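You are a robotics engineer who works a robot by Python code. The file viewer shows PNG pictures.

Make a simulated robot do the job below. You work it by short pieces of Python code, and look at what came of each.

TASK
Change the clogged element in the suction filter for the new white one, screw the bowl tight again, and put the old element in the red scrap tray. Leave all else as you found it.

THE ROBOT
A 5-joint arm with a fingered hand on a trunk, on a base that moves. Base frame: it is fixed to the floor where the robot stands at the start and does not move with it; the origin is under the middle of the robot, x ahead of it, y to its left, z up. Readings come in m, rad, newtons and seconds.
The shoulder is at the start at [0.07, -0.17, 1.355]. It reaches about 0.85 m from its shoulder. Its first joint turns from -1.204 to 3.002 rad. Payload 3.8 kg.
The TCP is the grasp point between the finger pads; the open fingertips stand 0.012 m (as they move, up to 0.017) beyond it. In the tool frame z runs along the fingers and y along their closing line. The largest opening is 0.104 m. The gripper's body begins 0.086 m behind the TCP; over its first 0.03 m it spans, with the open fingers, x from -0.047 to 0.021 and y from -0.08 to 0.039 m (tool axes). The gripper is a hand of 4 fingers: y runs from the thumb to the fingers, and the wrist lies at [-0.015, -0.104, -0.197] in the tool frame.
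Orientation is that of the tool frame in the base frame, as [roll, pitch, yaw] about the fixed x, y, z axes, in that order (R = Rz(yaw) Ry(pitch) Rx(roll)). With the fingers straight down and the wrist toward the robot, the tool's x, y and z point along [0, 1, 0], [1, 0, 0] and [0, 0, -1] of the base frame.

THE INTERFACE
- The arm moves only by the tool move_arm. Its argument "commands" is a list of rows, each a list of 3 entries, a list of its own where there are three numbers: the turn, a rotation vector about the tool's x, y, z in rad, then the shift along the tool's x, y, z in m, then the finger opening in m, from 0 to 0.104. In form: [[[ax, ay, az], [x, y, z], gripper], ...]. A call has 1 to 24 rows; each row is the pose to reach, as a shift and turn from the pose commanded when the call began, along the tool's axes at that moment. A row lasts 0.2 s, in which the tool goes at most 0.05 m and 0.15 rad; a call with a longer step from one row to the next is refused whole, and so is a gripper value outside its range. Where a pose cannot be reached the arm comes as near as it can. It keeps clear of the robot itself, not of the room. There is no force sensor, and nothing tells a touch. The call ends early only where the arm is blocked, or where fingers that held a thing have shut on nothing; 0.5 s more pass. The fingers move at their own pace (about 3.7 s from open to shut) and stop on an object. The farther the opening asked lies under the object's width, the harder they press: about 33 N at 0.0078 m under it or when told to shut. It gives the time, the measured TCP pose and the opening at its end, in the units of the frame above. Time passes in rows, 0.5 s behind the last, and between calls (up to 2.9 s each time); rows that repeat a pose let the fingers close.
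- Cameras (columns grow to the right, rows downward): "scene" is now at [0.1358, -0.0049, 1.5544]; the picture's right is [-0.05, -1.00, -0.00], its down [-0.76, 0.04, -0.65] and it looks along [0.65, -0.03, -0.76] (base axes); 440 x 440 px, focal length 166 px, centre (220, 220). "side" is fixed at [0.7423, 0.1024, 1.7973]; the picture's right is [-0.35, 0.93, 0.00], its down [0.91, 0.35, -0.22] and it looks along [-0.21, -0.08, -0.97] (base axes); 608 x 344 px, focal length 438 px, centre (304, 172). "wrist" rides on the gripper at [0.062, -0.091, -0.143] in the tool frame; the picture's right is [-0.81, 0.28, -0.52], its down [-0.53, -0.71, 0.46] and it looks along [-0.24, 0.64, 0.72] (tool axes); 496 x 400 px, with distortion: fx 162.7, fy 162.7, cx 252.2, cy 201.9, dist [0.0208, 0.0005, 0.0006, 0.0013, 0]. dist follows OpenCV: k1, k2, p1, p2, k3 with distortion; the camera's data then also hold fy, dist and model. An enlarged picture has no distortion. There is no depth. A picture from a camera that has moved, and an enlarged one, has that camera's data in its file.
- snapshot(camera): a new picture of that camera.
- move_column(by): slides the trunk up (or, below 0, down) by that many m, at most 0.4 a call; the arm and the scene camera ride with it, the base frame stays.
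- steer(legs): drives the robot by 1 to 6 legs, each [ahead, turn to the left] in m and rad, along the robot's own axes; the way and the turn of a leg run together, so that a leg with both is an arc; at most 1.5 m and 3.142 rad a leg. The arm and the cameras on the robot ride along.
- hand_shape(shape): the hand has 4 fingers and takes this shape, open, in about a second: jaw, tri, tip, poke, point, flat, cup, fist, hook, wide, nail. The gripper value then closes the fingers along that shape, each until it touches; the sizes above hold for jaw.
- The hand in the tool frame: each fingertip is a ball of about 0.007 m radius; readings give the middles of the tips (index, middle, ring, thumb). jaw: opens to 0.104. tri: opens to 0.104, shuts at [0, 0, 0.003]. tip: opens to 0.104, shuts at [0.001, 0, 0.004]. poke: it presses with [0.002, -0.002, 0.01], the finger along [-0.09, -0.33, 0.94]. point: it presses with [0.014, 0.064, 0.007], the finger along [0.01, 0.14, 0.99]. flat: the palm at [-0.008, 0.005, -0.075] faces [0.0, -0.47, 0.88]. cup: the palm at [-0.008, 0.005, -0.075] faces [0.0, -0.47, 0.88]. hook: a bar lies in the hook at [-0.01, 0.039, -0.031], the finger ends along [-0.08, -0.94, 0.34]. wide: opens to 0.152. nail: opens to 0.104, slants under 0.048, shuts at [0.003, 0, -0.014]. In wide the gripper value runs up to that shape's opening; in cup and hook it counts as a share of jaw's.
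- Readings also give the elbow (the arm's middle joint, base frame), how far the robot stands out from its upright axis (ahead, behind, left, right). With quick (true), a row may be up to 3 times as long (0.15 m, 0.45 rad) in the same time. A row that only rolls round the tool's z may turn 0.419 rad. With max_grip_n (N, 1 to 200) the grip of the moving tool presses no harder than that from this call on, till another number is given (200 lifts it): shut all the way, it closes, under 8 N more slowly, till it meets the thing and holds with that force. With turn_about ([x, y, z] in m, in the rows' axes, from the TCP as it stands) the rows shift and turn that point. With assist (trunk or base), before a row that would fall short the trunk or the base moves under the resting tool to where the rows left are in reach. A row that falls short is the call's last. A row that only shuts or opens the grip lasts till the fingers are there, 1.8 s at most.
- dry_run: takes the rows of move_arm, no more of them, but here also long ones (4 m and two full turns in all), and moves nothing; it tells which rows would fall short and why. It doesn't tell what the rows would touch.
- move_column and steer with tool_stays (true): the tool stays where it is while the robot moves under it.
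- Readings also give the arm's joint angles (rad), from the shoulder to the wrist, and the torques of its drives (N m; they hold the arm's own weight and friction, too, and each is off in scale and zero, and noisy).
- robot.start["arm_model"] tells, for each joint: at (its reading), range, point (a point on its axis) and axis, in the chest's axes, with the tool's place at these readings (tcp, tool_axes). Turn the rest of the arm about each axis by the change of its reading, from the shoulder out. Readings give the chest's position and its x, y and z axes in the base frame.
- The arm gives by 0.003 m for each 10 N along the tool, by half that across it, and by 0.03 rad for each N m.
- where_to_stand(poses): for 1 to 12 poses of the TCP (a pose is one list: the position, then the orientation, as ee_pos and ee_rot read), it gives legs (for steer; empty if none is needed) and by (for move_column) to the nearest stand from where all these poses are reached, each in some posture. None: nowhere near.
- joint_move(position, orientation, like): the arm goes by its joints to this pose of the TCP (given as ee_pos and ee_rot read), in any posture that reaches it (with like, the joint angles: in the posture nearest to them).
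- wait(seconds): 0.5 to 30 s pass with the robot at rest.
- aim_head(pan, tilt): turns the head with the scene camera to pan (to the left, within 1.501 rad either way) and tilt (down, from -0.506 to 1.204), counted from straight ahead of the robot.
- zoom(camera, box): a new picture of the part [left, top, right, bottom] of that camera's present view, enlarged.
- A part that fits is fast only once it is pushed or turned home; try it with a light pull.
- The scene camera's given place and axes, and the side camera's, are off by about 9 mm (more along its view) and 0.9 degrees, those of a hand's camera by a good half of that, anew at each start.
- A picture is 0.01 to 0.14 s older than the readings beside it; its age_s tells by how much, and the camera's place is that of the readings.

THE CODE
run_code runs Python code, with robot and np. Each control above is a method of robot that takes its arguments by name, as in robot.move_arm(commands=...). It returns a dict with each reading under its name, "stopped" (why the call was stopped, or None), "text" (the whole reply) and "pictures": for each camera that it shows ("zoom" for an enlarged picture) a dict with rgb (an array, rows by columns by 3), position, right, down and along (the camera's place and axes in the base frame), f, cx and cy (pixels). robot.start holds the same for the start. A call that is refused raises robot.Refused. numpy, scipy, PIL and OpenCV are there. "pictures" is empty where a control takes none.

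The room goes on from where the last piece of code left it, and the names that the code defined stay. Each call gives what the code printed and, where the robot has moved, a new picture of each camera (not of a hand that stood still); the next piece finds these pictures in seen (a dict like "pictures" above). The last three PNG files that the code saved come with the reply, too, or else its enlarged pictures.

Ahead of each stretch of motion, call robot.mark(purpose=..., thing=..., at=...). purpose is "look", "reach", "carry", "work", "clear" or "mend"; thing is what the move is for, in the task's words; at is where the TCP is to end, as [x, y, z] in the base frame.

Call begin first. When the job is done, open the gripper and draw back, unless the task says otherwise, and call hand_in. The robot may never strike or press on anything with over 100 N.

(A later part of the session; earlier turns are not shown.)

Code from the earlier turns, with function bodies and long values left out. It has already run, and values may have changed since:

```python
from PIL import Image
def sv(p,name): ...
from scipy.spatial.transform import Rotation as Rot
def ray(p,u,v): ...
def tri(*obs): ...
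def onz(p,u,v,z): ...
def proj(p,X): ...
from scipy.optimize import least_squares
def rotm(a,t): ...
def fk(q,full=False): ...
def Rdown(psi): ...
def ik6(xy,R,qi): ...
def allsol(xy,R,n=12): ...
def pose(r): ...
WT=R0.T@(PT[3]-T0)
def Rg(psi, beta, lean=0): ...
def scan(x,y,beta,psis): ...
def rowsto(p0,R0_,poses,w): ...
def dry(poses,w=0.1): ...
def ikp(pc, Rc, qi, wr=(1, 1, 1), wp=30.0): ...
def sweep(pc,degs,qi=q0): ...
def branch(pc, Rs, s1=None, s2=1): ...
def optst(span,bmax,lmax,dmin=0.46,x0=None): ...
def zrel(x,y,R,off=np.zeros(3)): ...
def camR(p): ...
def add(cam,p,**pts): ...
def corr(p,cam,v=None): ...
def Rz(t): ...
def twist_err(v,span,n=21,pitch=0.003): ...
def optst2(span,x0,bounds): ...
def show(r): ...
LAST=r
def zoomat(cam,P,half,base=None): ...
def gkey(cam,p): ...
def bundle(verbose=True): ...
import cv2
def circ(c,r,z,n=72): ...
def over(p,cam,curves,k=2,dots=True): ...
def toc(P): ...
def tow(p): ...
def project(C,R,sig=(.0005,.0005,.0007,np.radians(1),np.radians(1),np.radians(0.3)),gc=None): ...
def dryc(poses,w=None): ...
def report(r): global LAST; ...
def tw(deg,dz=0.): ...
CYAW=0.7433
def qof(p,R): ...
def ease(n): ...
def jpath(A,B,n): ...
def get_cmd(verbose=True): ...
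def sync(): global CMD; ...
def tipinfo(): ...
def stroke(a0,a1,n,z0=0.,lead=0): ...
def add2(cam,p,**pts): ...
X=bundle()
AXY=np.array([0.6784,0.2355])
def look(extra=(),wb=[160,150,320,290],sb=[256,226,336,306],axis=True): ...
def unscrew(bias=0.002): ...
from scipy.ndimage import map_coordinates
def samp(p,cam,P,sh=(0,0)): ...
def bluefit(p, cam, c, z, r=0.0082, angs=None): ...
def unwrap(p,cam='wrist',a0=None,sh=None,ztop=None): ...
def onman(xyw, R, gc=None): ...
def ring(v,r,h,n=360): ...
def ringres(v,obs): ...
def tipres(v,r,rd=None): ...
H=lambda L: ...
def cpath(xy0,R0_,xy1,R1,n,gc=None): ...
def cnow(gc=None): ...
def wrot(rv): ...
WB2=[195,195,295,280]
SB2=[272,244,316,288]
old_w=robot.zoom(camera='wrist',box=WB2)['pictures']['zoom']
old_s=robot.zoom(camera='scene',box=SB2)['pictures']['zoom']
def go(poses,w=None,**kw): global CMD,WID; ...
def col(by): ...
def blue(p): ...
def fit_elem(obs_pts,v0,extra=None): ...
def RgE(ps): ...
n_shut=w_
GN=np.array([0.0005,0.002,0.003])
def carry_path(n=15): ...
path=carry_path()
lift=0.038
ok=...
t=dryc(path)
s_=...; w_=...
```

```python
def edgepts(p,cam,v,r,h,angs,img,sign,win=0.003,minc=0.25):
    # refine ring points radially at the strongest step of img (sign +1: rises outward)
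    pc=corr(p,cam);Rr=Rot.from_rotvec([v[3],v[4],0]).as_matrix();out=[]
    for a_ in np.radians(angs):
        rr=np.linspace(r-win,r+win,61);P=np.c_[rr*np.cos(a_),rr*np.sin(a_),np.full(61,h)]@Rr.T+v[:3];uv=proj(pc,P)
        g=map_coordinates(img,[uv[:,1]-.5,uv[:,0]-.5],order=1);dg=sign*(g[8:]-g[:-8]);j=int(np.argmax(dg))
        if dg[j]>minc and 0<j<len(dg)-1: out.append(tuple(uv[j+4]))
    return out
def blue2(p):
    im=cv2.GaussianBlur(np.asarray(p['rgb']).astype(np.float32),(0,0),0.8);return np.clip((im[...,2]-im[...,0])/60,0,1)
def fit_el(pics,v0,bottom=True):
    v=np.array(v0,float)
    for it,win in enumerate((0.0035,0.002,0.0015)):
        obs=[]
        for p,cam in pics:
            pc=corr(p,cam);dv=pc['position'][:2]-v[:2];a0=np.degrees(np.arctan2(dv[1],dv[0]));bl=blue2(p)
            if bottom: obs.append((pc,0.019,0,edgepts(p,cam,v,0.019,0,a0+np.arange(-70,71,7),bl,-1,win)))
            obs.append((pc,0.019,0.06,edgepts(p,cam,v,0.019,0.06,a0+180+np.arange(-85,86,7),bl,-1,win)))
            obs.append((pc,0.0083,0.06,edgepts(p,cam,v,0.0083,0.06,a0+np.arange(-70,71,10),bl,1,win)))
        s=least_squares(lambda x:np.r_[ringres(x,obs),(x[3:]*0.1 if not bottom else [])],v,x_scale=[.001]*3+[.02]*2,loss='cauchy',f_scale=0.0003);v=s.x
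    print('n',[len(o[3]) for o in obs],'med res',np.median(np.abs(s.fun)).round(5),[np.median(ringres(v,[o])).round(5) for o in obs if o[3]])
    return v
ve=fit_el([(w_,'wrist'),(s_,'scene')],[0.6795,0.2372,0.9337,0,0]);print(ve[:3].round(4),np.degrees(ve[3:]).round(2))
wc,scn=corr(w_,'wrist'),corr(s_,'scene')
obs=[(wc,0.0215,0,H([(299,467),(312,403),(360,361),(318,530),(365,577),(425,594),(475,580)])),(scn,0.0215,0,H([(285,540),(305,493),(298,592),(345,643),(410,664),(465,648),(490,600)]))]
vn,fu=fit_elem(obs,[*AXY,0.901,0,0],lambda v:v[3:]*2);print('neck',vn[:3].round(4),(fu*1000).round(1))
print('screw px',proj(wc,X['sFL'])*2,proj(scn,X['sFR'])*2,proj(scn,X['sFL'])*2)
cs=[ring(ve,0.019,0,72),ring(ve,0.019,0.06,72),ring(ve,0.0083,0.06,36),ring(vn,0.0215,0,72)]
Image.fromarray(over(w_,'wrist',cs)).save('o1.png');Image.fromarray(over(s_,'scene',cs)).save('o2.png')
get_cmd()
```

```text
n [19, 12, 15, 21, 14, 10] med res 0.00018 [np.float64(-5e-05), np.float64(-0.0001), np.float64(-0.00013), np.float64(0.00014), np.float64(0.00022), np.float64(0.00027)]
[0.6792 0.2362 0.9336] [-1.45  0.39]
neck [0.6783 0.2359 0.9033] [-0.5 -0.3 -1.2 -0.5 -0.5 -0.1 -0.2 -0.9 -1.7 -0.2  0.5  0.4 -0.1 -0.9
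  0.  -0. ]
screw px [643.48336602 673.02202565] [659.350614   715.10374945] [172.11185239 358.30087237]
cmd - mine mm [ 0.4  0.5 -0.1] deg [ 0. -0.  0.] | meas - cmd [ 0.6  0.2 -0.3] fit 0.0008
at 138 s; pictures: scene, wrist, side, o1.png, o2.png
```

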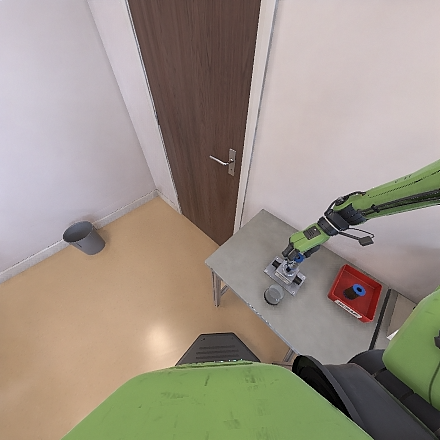

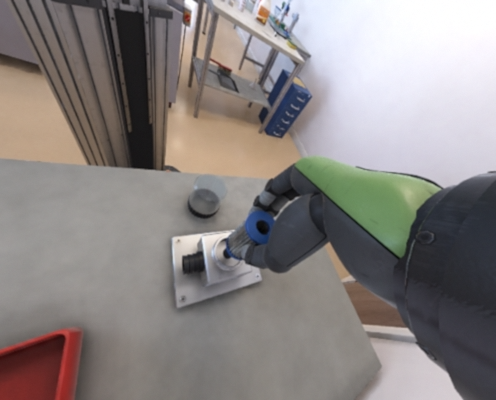

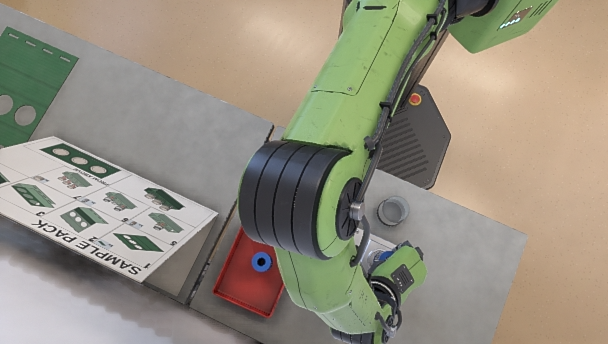

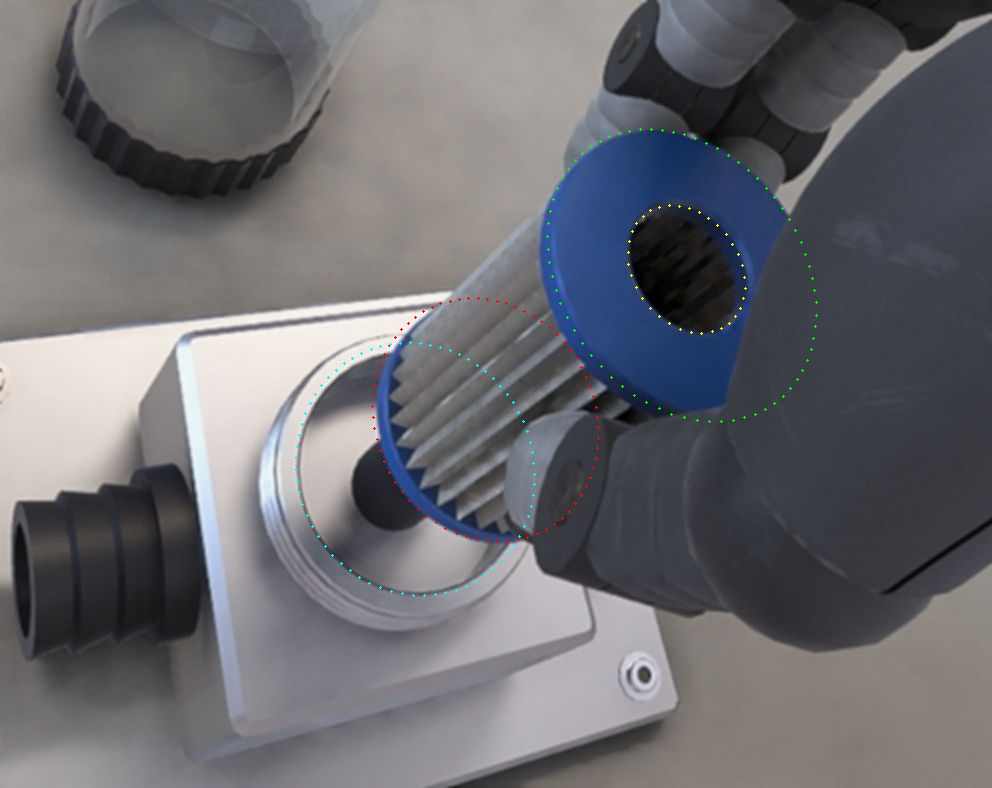

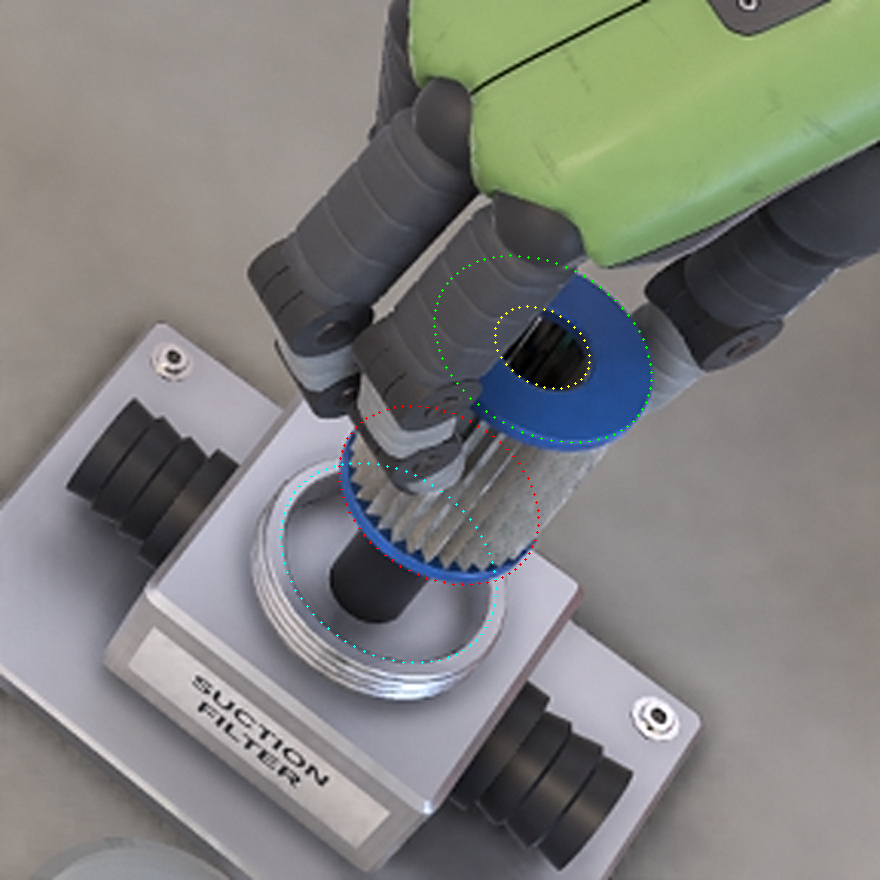

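```python
sync()
pm,Rm=pose(LAST);Re_=Rot.from_rotvec([ve[3],ve[4],0]).as_matrix()
EB=Rm.T@(ve[:3]-pm);print('element bottom in tool',EB.round(4))
RU=Rz(-CYAW)@Re_.T@Rm     # tool orientation (chest frame) with the element upright, at 98 deg
SEAT=np.array([0.6783,0.2355])
def hel(ps): return onman(SEAT,Rz(np.radians(ps-98))@RU,EB)
for ps in range(98,10,-6):
    p,R=hel(ps);print(ps,tow(p+R@EB).round(4),qof(p,R).round(2))
path=[hel(ps) for ps in (97,92,87,82,78,74,70,67)]
t=dryc(path);print(t)
if t.startswith('every') and 0.908<tow(path[-1][0]+path[-1][1]@EB)[2]<0.922:
    r=go(path);print(r['fingertips'])
    w_,s_=look(wb=[185,195,295,290],sb=[268,238,316,286],axis=False)
    ve2=fit_el([(w_,'wrist'),(s_,'scene')],[*cnow(EB),0,0]);print(ve2[:3].round(4),np.degrees(ve2[3:]).round(2))
```

```text
cmd - mine mm [ 0.4  0.5 -0.1] deg [ 0. -0.  0.] | meas - cmd [ 0.6  0.2 -0.3] fit 0.0008
element bottom in tool [-0.003   0.0015  0.0441]
98 [0.6783 0.2355 0.9312] [-0.94  2.34  1.8   0.74  0.87]
92 [0.6783 0.2355 0.9284] [-0.93  2.29  1.83  0.68  0.94]
86 [0.6783 0.2355 0.9241] [-0.92  2.25  1.85  0.61  1.  ]
80 [0.6783 0.2355 0.919 ] [-0.91  2.2   1.88  0.54  1.06]
74 [0.6783 0.2355 0.9134] [-0.9   2.16  1.91  0.46  1.12]
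68 [0.6783 0.2355 0.9078] [-0.9   2.12  1.94  0.38  1.17]
62 [0.6783 0.2355 0.9025] [-0.89  2.08  1.97  0.29  1.23]
56 [0.6783 0.2355 0.8978] [-0.89  2.04  2.01  0.2   1.28]
50 [0.6783 0.2355 0.8938] [-0.89  2.    2.04  0.11  1.34]
44 [0.6783 0.2355 0.8908] [-0.88  1.97  2.08  0.01  1.39]
38 [0.6783 0.2355 0.8889] [-0.88  1.94  2.11 -0.08  1.45]
32 [0.6783 0.2355 0.8883] [-0.88  1.92  2.15 -0.18  1.52]
26 [0.6783 0.2355 0.889 ] [-0.87  1.9   2.19 -0.29  1.59]
20 [0.6783 0.2355 0.8912] [-0.87  1.9   2.23 -0.39  1.67]
14 [0.6783 0.2355 0.8948] [-0.87  1.9   2.28 -0.5   1.75]
every row is in reach
at 138 s; pictures: scene, wrist, side
```

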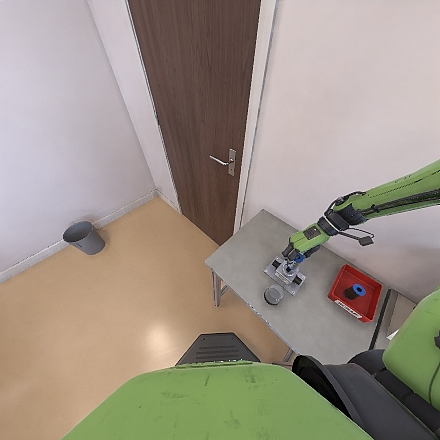

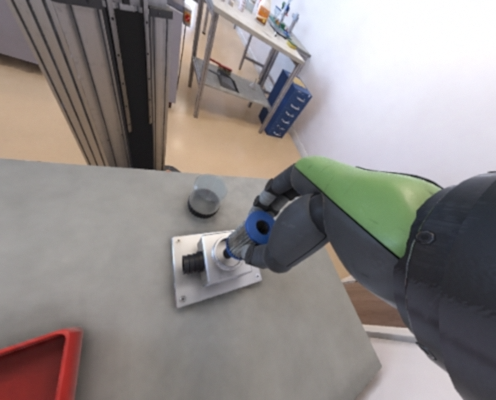

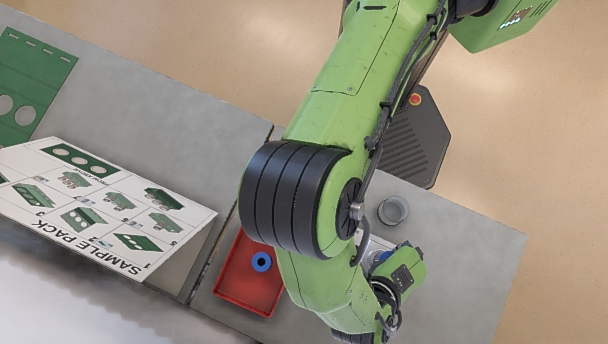

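```python
path=[hel(ps) for ps in (98,95,92,89,86,83,80)]
r=go(path);print(r['fingertips'])
w_,s_=look(wb=[185,195,295,290],sb=[268,238,316,286],axis=False)
ve2=fit_el([(w_,'wrist'),(s_,'scene')],[*cnow(EB),0,0]);print(ve2[:3].round(4),np.degrees(ve2[3:]).round(2))
```

```text
stop None t 139.9 C [0.6771 0.2344 0.9589] w 0.0326 chest [0.2031, 0.1862, 1.2983] vs [0.2035 0.1868 1.2991]
  err mm [-0.9  1.7 -1.2] deg [0.16 0.14 0.24] q [-0.906, 2.204, 1.878, 0.546, 1.059] tq [10.76, 8.02, -2.42, 0.44, -0.03]
[[0.0081, 0.0236, 0.0041], [-0.0074, 0.023, 0.0029], [-0.0246, -0.0041, -0.0653], [0.001, -0.0218, 0.0022]]
n [20, 14, 12, 21, 18, 15] med res 0.00018 [np.float64(-0.00028), np.float64(0.00018), np.float64(-0.00099), np.float64(0.0001), np.float64(5e-05), np.float64(3e-05)]
[0.6786 0.236  0.9174] [0.3  0.04]
at 140 s; pictures: scene, wrist, side, o1.png, o2.png
```

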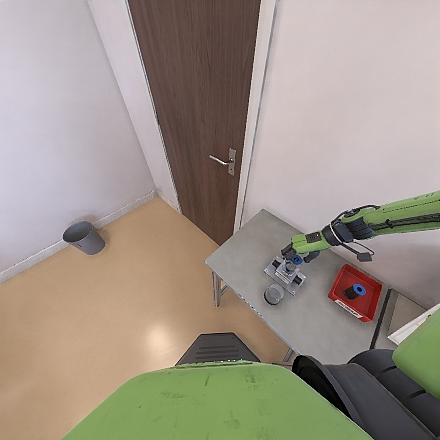

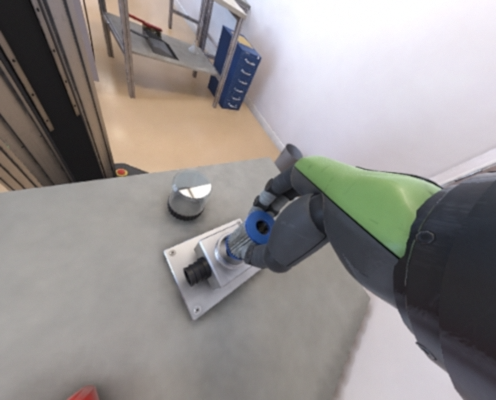

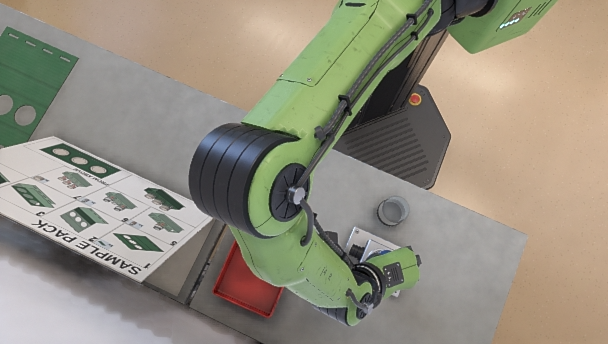

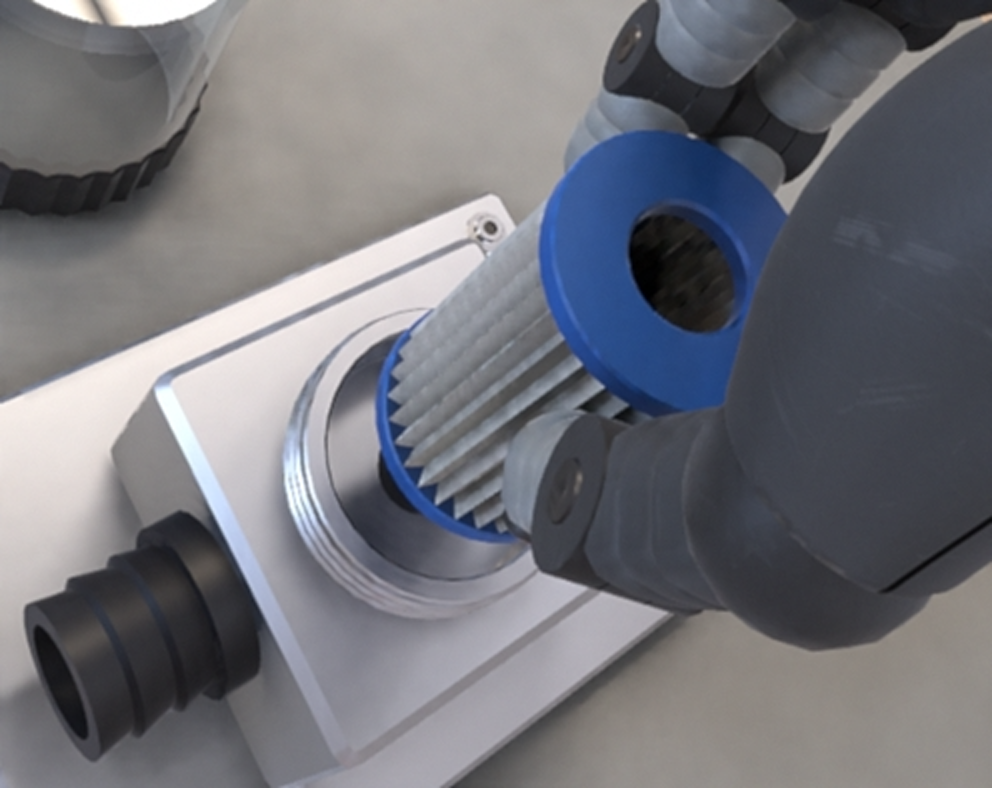

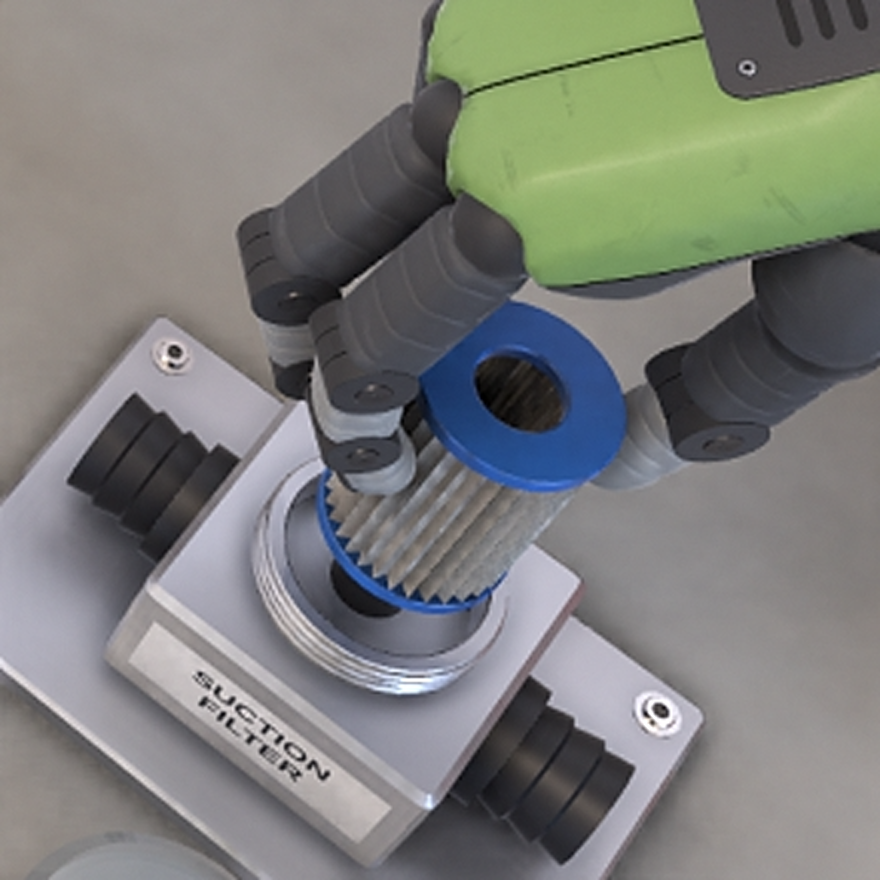

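```python
robot.mark(purpose='work',thing='new white element (press home)',at=[*AXY.tolist(),0.935])
path=[hel(ps) for ps in (75,70,65,60,55,50,45,40)]
r=go(path);print(r['fingertips'])
w_,s_=look(wb=WB2,sb=SB2)
vo=fit_el([(old_w,'wrist'),(old_s,'scene')],[*AXY,0.891,0,0],bottom=False);print('old top',ring(vo,0,0.06,1).round(4))
ve3=fit_el([(w_,'wrist'),(s_,'scene')],[*AXY,0.892,0,0],bottom=False);print('new top',ring(ve3,0,0.06,1).round(4),np.degrees(ve3[3:]).round(2))
```

```text
stop None t 142.0 C [0.6792 0.2351 0.9318] w 0.032 chest [0.2021, 0.1864, 1.2989] vs [0.2035 0.1868 1.2991]
  err mm [ 2.  -0.1  1.2] deg [ 0.12 -0.07 -0.28] q [-0.878, 1.95, 2.098, -0.049, 1.436] tq [7.24, 8.56, -0.91, -0.15, 0.01]
[[0.009, 0.0232, 0.0035], [-0.009, 0.0223, 0.0034], [-0.0246, -0.0041, -0.0653], [0.0018, -0.0216, 0.0028]]
n [13, 7, 25, 15] med res 0.00015 [np.float64(-0.00015), np.float64(-0.00062), np.float64(-0.00012), np.float64(-5e-05)]
old top [[0.6779 0.2363 0.9507]]
n [14, 10, 25, 15] med res 0.00014 [np.float64(0.00029), np.float64(-0.00058), np.float64(-0.00013), np.float64(3e-05)]
new top [[0.6796 0.2357 0.9493]] [0.02 0.02]
at 142 s; pictures: scene, wrist, side, o1.png, o2.png
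```

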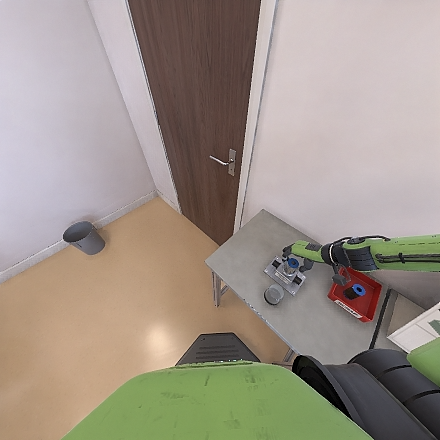

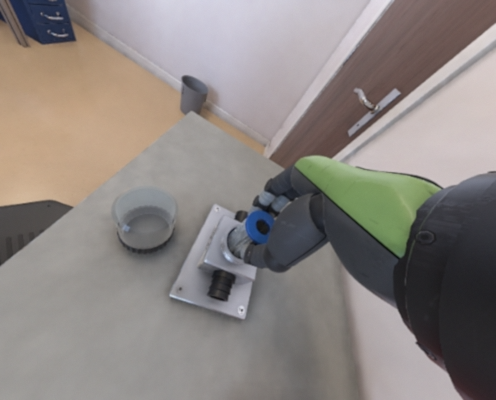

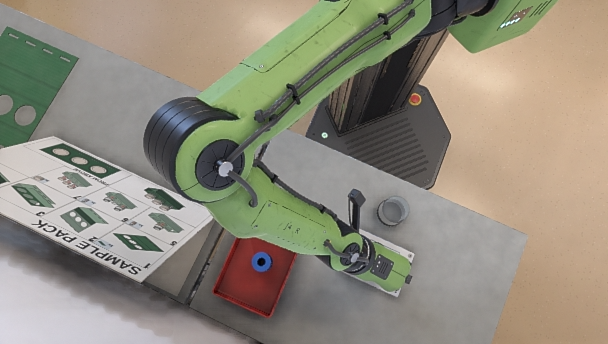

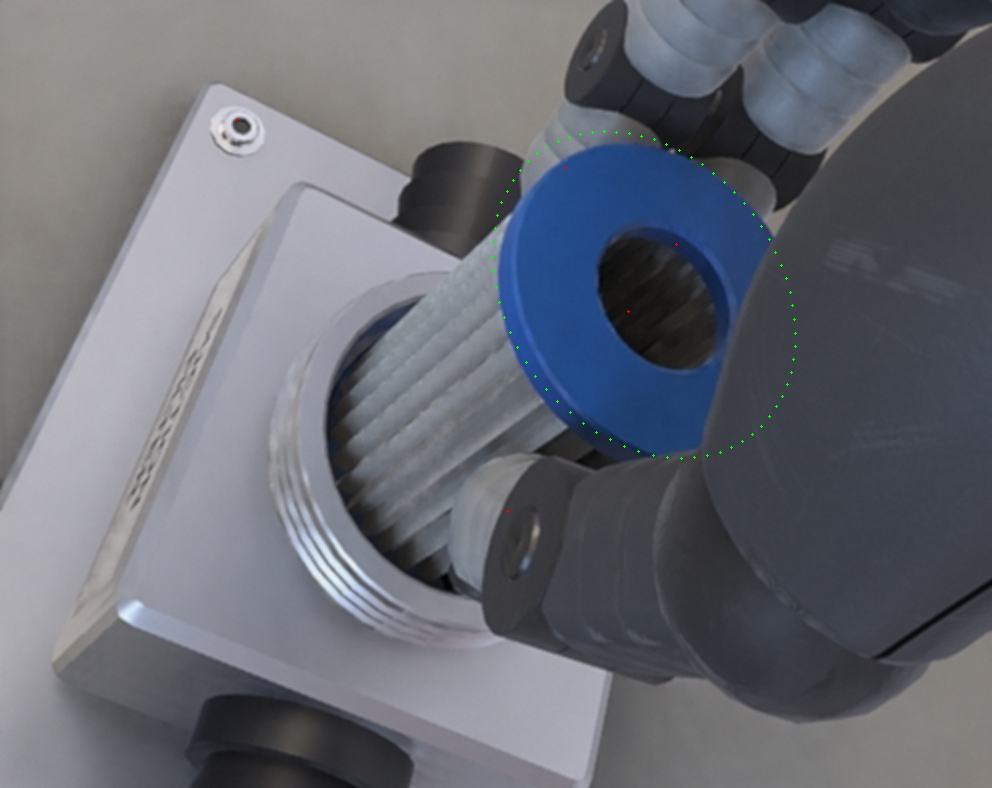

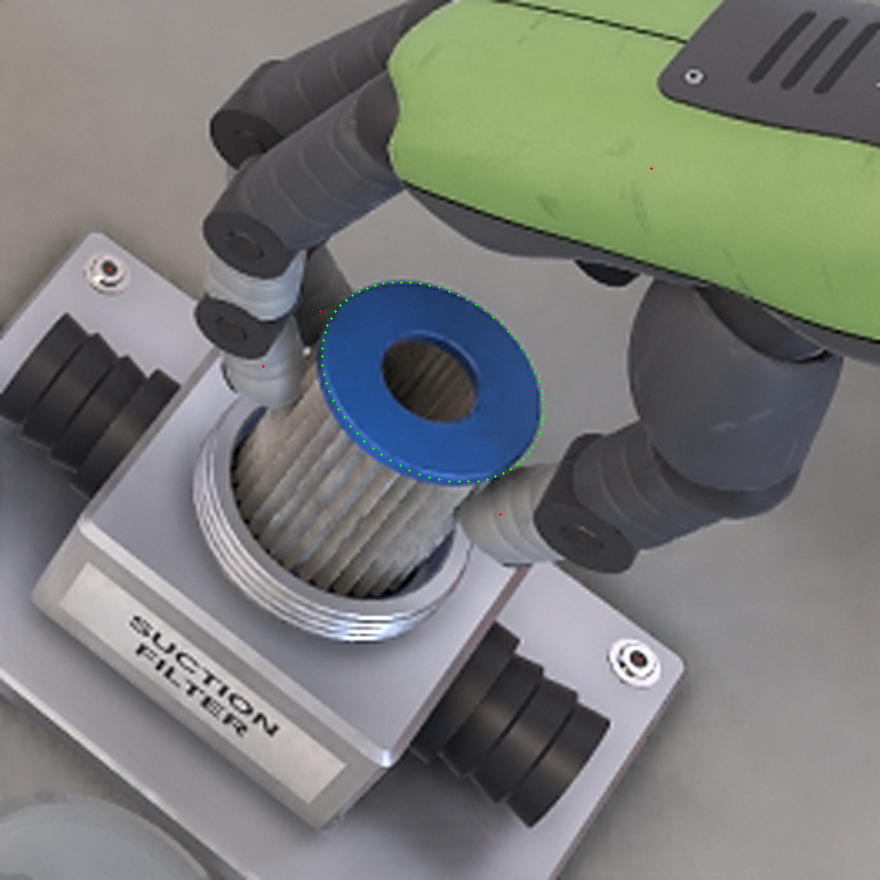

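```python
e0w,e0s=w_,s_
r=col(-0.0045);print(r['fingertips'])
w_,s_=look(wb=WB2,sb=SB2);e1w,e1s=w_,s_
ve3=fit_el([(w_,'wrist'),(s_,'scene')],[*AXY,0.891,0,0],bottom=False);print('new top',ring(ve3,0,0.06,1).round(4))
Image.fromarray(np.hstack([old_w['rgb'],e0w['rgb'],e1w['rgb']]).astype(np.uint8)).save('o1.png')
Image.fromarray(np.hstack([old_s['rgb'],e0s['rgb'],e1s['rgb']]).astype(np.uint8)).save('o2.png')
```

```text
stop None t 142.6 C [0.6786 0.235  0.9294] w 0.0327 chest [0.2004, 0.1855, 1.2945] vs [0.2035 0.1868 1.2946]
  err mm [1.5 0.2 3.3] deg [-0.02 -0.34 -0.34] q [-0.873, 1.957, 2.098, -0.049, 1.447] tq [4.34, 8.28, -0.97, -0.11, -0.05]
[[0.0085, 0.0223, 0.0026], [-0.0098, 0.0219, 0.0031], [-0.0246, -0.0041, -0.0653], [0.0003, -0.0221, 0.0016]]
n [13, 15, 25, 15] med res 0.00015 [np.float64(6e-05), np.float64(-0.00034), np.float64(-0.00018), np.float64(-0.0)]
new top [[0.6788 0.2359 0.9504]]
at 143 s; pictures: scene, wrist, side, o1.png, o2.png
```

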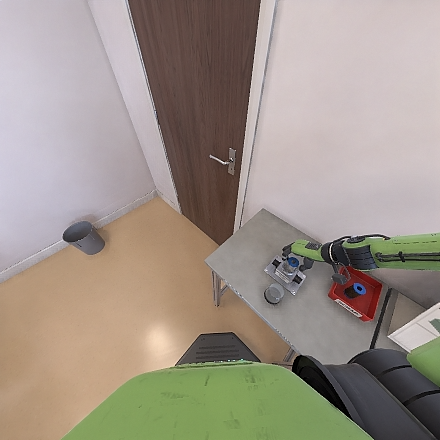

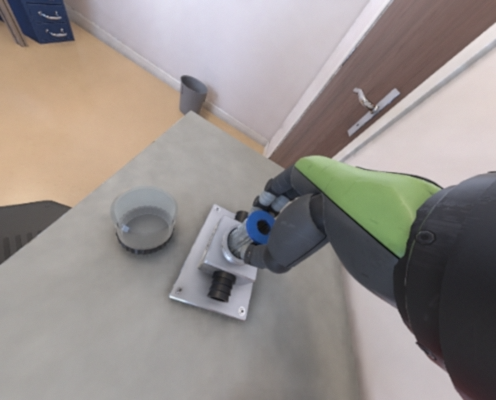

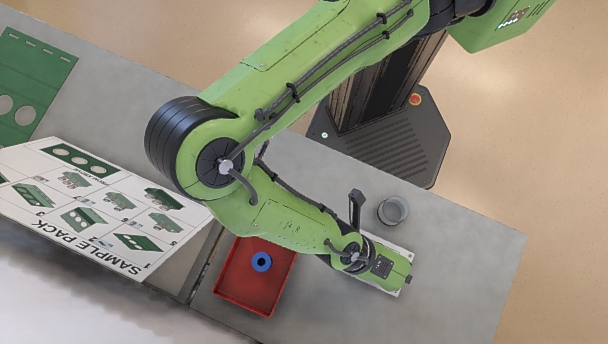

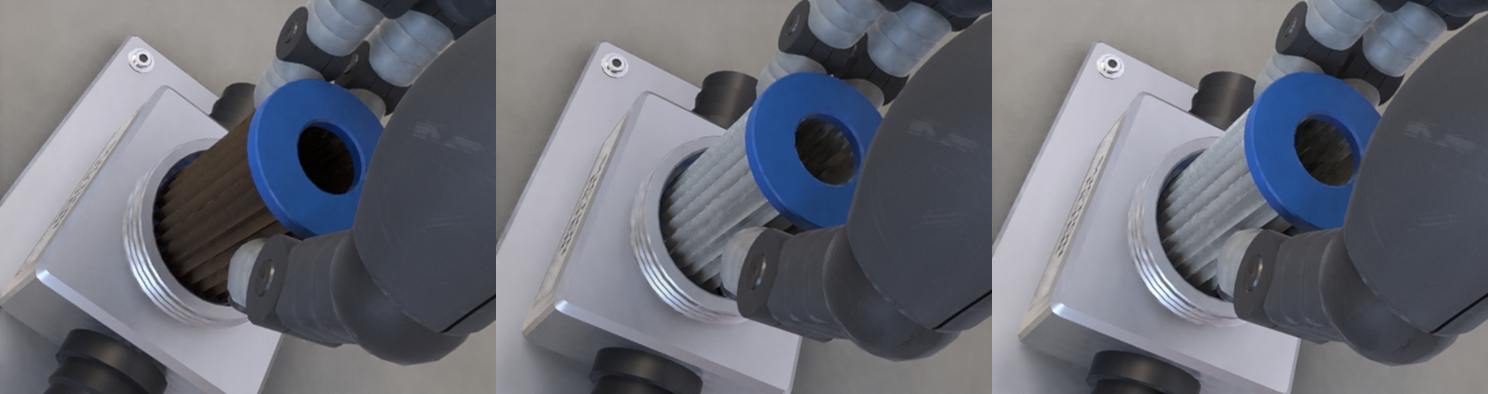

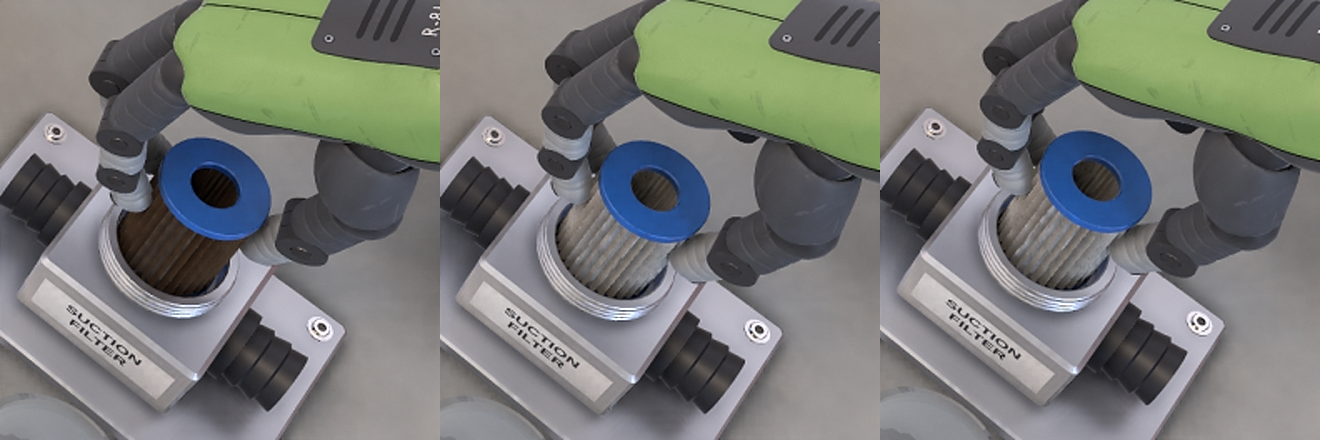

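```python
sync()
r=col(0.0058);print(r['fingertips'])
w_,s_=look(wb=WB2,sb=SB2);e2w,e2s=w_,s_
ve3=fit_el([(w_,'wrist'),(s_,'scene')],[*AXY,0.891,0,0],bottom=False);print('new top',ring(ve3,0,0.06,1).round(4))
def shift(A,B,box):
    g=lambda p:cv2.GaussianBlur(np.asarray(p['rgb']).astype(np.float32),(0,0),1.0)
    x0,y0,x1,y1=box;m=14;T=g(A)[y0:y1,x0:x1];res=cv2.matchTemplate(g(B)[y0-m:y1+m,x0-m:x1+m],T,cv2.TM_CCOEFF_NORMED)
    j,i=np.unravel_index(res.argmax(),res.shape);j=min(max(j,1),2*m-1);i=min(max(i,1),2*m-1)
    sub=lambda a_,b_,c_:(a_-c_)/(2*(a_-2*b_+c_))
    return np.array([i-m+sub(*res[j,i-1:i+2]),j-m+sub(*res[j-1:j+2,i])]).round(2)
for nm,B in (('e0',e0w),('e2',e2w)):
    print(nm,'neck',shift(e1w,B,(130,200,162,290)),'pleat foot',shift(e1w,B,(175,195,215,260)),'top',shift(e1w,B,(260,85,360,200)))
Image.fromarray(np.hstack([e0w['rgb'],e1w['rgb'],e2w['rgb']]).astype(np.uint8)).save('o1.png')
get_cmd()
```

```text
cmd - mine mm [ 0.3 -1.  -0.4] deg [ 0.01 -0.01 -0.  ] | meas - cmd [1.2 1.2 3.7] fit 0.0009
stop None t 143.4 C [0.678  0.2346 0.9315] w 0.0315 chest [0.2021, 0.1862, 1.2993] vs [0.2035 0.1868 1.3004]
  err mm [0.5 1.3 0. ] deg [ 0.07 -0.1  -0.05] q [-0.88, 1.948, 2.098, -0.051, 1.435] tq [7.79, 8.08, -1.0, 0.2, -0.04]
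[[0.0093, 0.0227, 0.0038], [-0.0092, 0.0233, 0.0033], [-0.0246, -0.0046, -0.0656], [0.0003, -0.0221, 0.0016]]
n [14, 15, 25, 15] med res 0.00023 [np.float64(2e-05), np.float64(-0.00093), np.float64(-0.00017), np.float64(-4e-05)]
new top [[0.6775 0.2355 0.9522]]
e0 neck [-0.88 -1.29] pleat foot [-1.66 -1.02] top [-2.89 -0.46]
e2 neck [-0.17 -2.7 ] pleat foot [-0.64 -1.55] top [-2.99  0.16]
cmd - mine mm [0.1 0.  0.2] deg [-0.  0. -0.] | meas - cmd [ 0.4  1.3 -0.2] fit 0.001
at 143 s; pictures: scene, wrist, side, o2.png, o1.png
```

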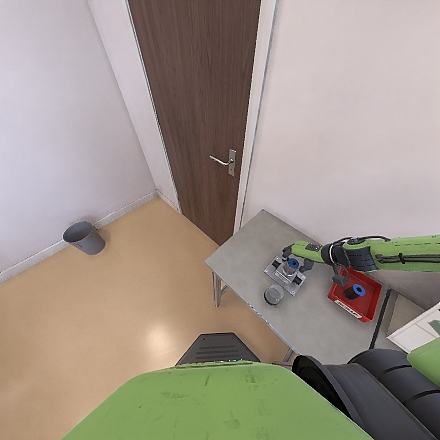

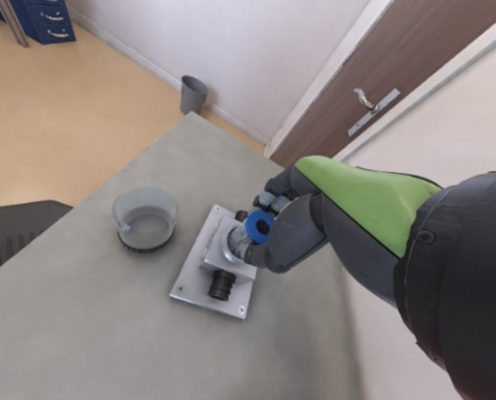

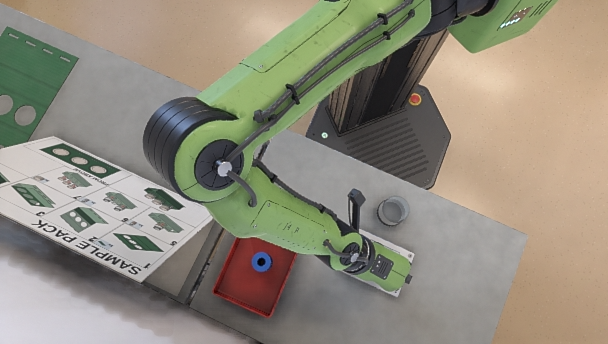

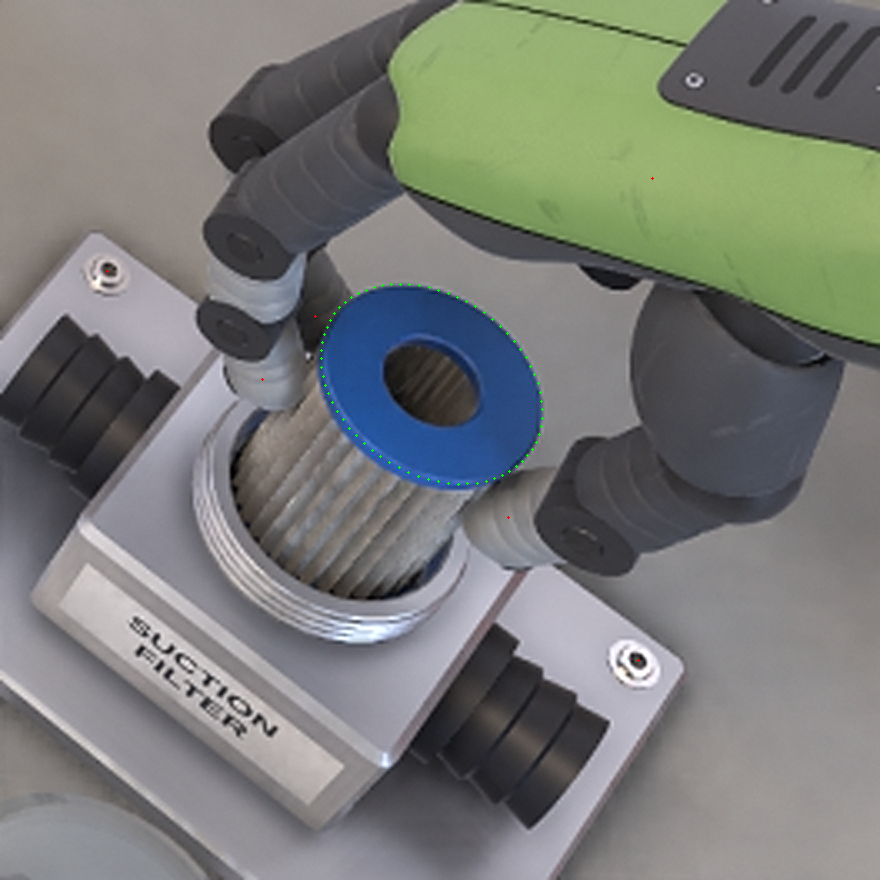

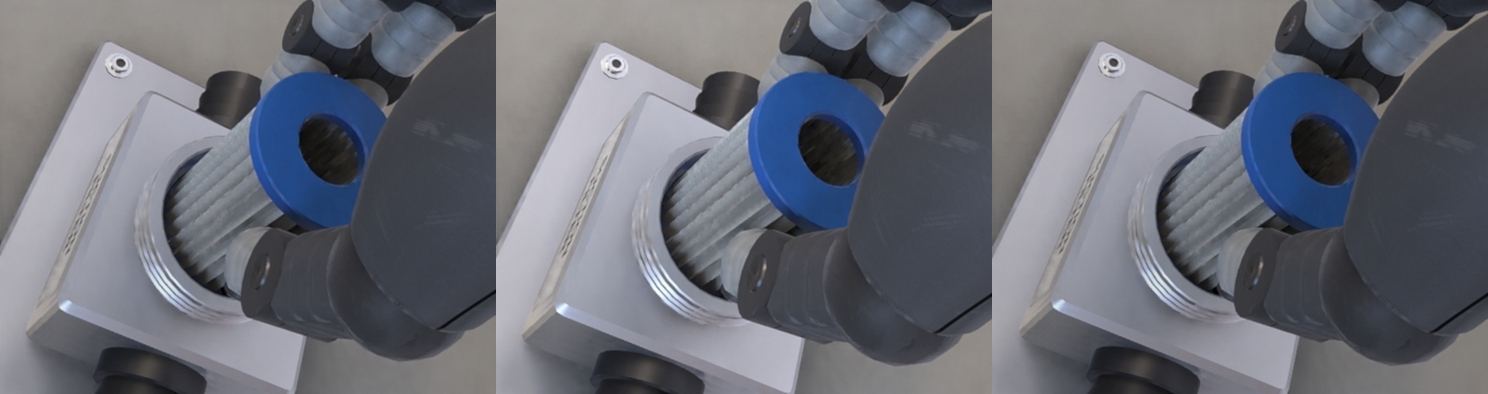

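```python
r=col(0.0022);print(r['fingertips'])
w_,s_=look(wb=WB2,sb=SB2);e3w,e3s=w_,s_
ve3=fit_el([(w_,'wrist'),(s_,'scene')],[*AXY,0.891,0,0],bottom=False);print('new top',ring(ve3,0,0.06,1).round(4))
for nm,B in (('e0',e0w),('e1',e1w),('e3',e3w)):
    print(nm,'screw',shift(e2w,B,(95,40,140,90)),'neck',shift(e2w,B,(130,200,162,290)),'pleat foot',shift(e2w,B,(175,195,215,260)),'top',shift(e2w,B,(260,85,360,200)))
for nm,B in (('old',old_s),('e0',e0s),('e1',e1s),('e3',e3s)):
    print(nm,'scene neck',shift(e2s,B,(100,285,200,330)),'top',shift(e2s,B,(215,145,272,200)),'hand',shift(e2s,B,(300,20,420,120)))
Image.fromarray(np.hstack([e2w['rgb'],e3w['rgb']]).astype(np.uint8)).save('o1.png')
get_cmd()
```

```text
stop None t 143.9 C [0.678  0.2334 0.9339] w 0.0314 chest [0.2025, 0.1871, 1.3028] vs [0.2035 0.1868 1.3026]
  err mm [-0.3  0.4  0.2] deg [ 0.07 -0.1  -0.05] q [-0.88, 1.948, 2.098, -0.049, 1.435] tq [7.33, 8.18, -1.27, 0.01, -0.04]
[[0.0081, 0.0244, 0.0041], [-0.0096, 0.0239, 0.0039], [-0.0246, -0.0046, -0.0656], [0.0007, -0.0217, 0.0028]]
n [14, 15, 25, 15] med res 0.00019 [np.float64(-1e-05), np.float64(-0.00049), np.float64(-0.0002), np.float64(-1e-05)]
new top [[0.6789 0.2358 0.9525]]
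e0 screw [-1.06  0.34] neck [-1.22  1.45] pleat foot [-0.95  0.53] top [-0.14 -0.59]
e1 screw [-1.25  1.1 ] neck [0.14 2.8 ] pleat foot [0.55 1.56] top [ 3.19 -0.14]
e3 screw [-2.17  3.11] neck [-3.13  3.09] pleat foot [-2.91  3.26] top [ 0.33 -0.69]
old scene neck [ 2.44 -3.12] top [ 0.12 -5.04] hand [-5.68 -2.48]
e0 scene neck [-0.15 -0.76] top [-0.56 -2.3 ] hand [-0.12 -2.01]
e1 scene neck [ 1.21 -9.9 ] top [  1.03 -11.95] hand [ -1.67 -12.42]
e3 scene neck [-2.05  2.72] top [-2.02 -0.74] hand [0.01 0.23]
cmd - mine mm [-0.2 -0.1  0.4] deg [ 0.  0. -0.] | meas - cmd [-0.1  0.6 -0.1] fit 0.001
at 144 s; pictures: scene, wrist, side, o2.png, o1.png
```

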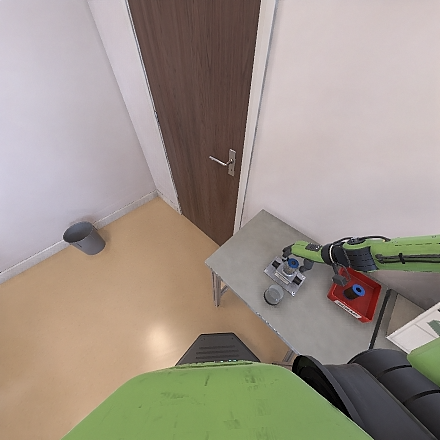

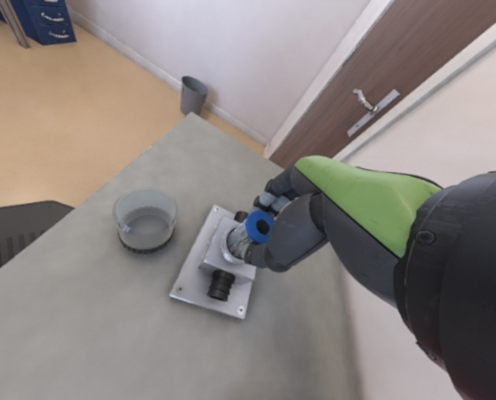

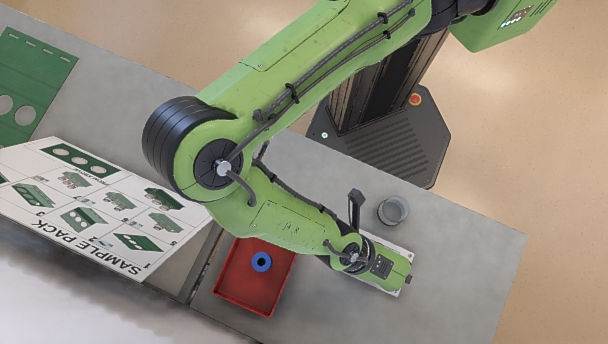

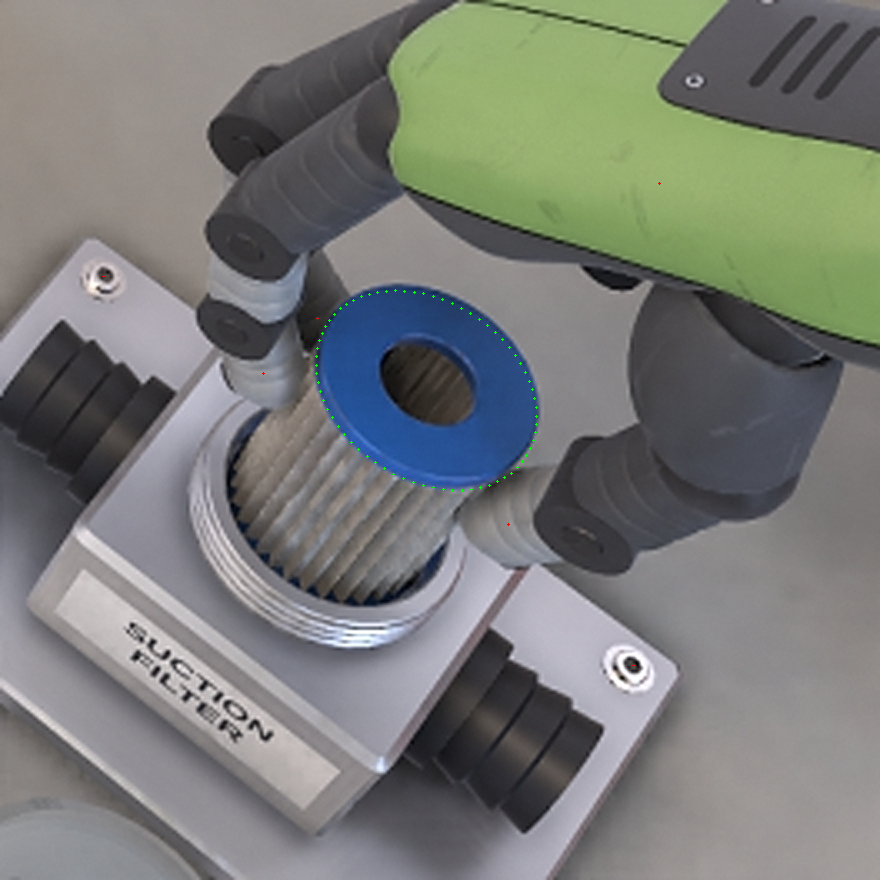

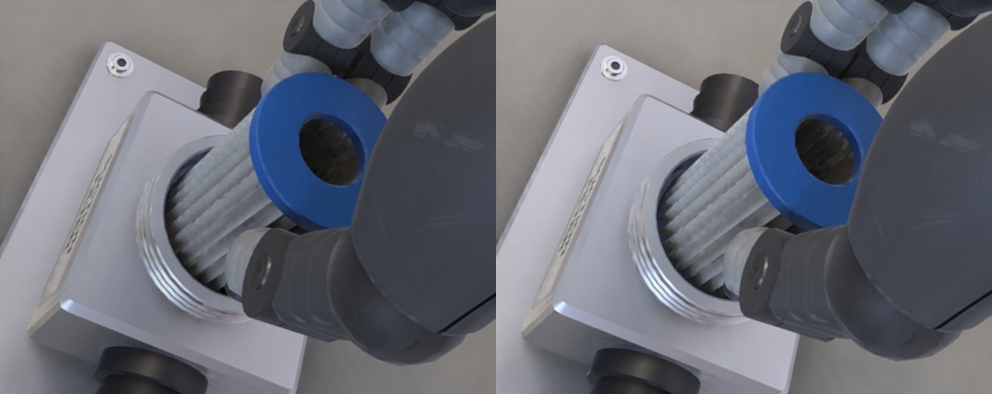

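```python
def crop(p,sh,box=(80,190,260,330),k=3,g=0.6):
    M=np.float32([[1,0,-sh[0]],[0,1,-sh[1]]]);im=cv2.warpAffine(np.asarray(p['rgb']).astype(np.uint8),M,p['rgb'].shape[1::-1],flags=cv2.INTER_CUBIC)[box[1]:box[3],box[0]:box[2]]
    return cv2.resize((255*(im/255.)**g).astype(np.uint8),None,fx=k,fy=k,interpolation=cv2.INTER_CUBIC)
L=[crop(B,shift(e2s,B,(100,285,200,330))) for B in (old_s,e0s,e1s,e3s)]
Image.fromarray(np.vstack([np.hstack(L[:2]),np.hstack(L[2:])])).save('o1.png')
L=[crop(B,(0,0),(110,120,280,330)) for B in (old_w,e1w,e3w)]
Image.fromarray(np.hstack(L)).save('o2.png')
```

```text
at 144 s; pictures: o1.png, o2.png
```

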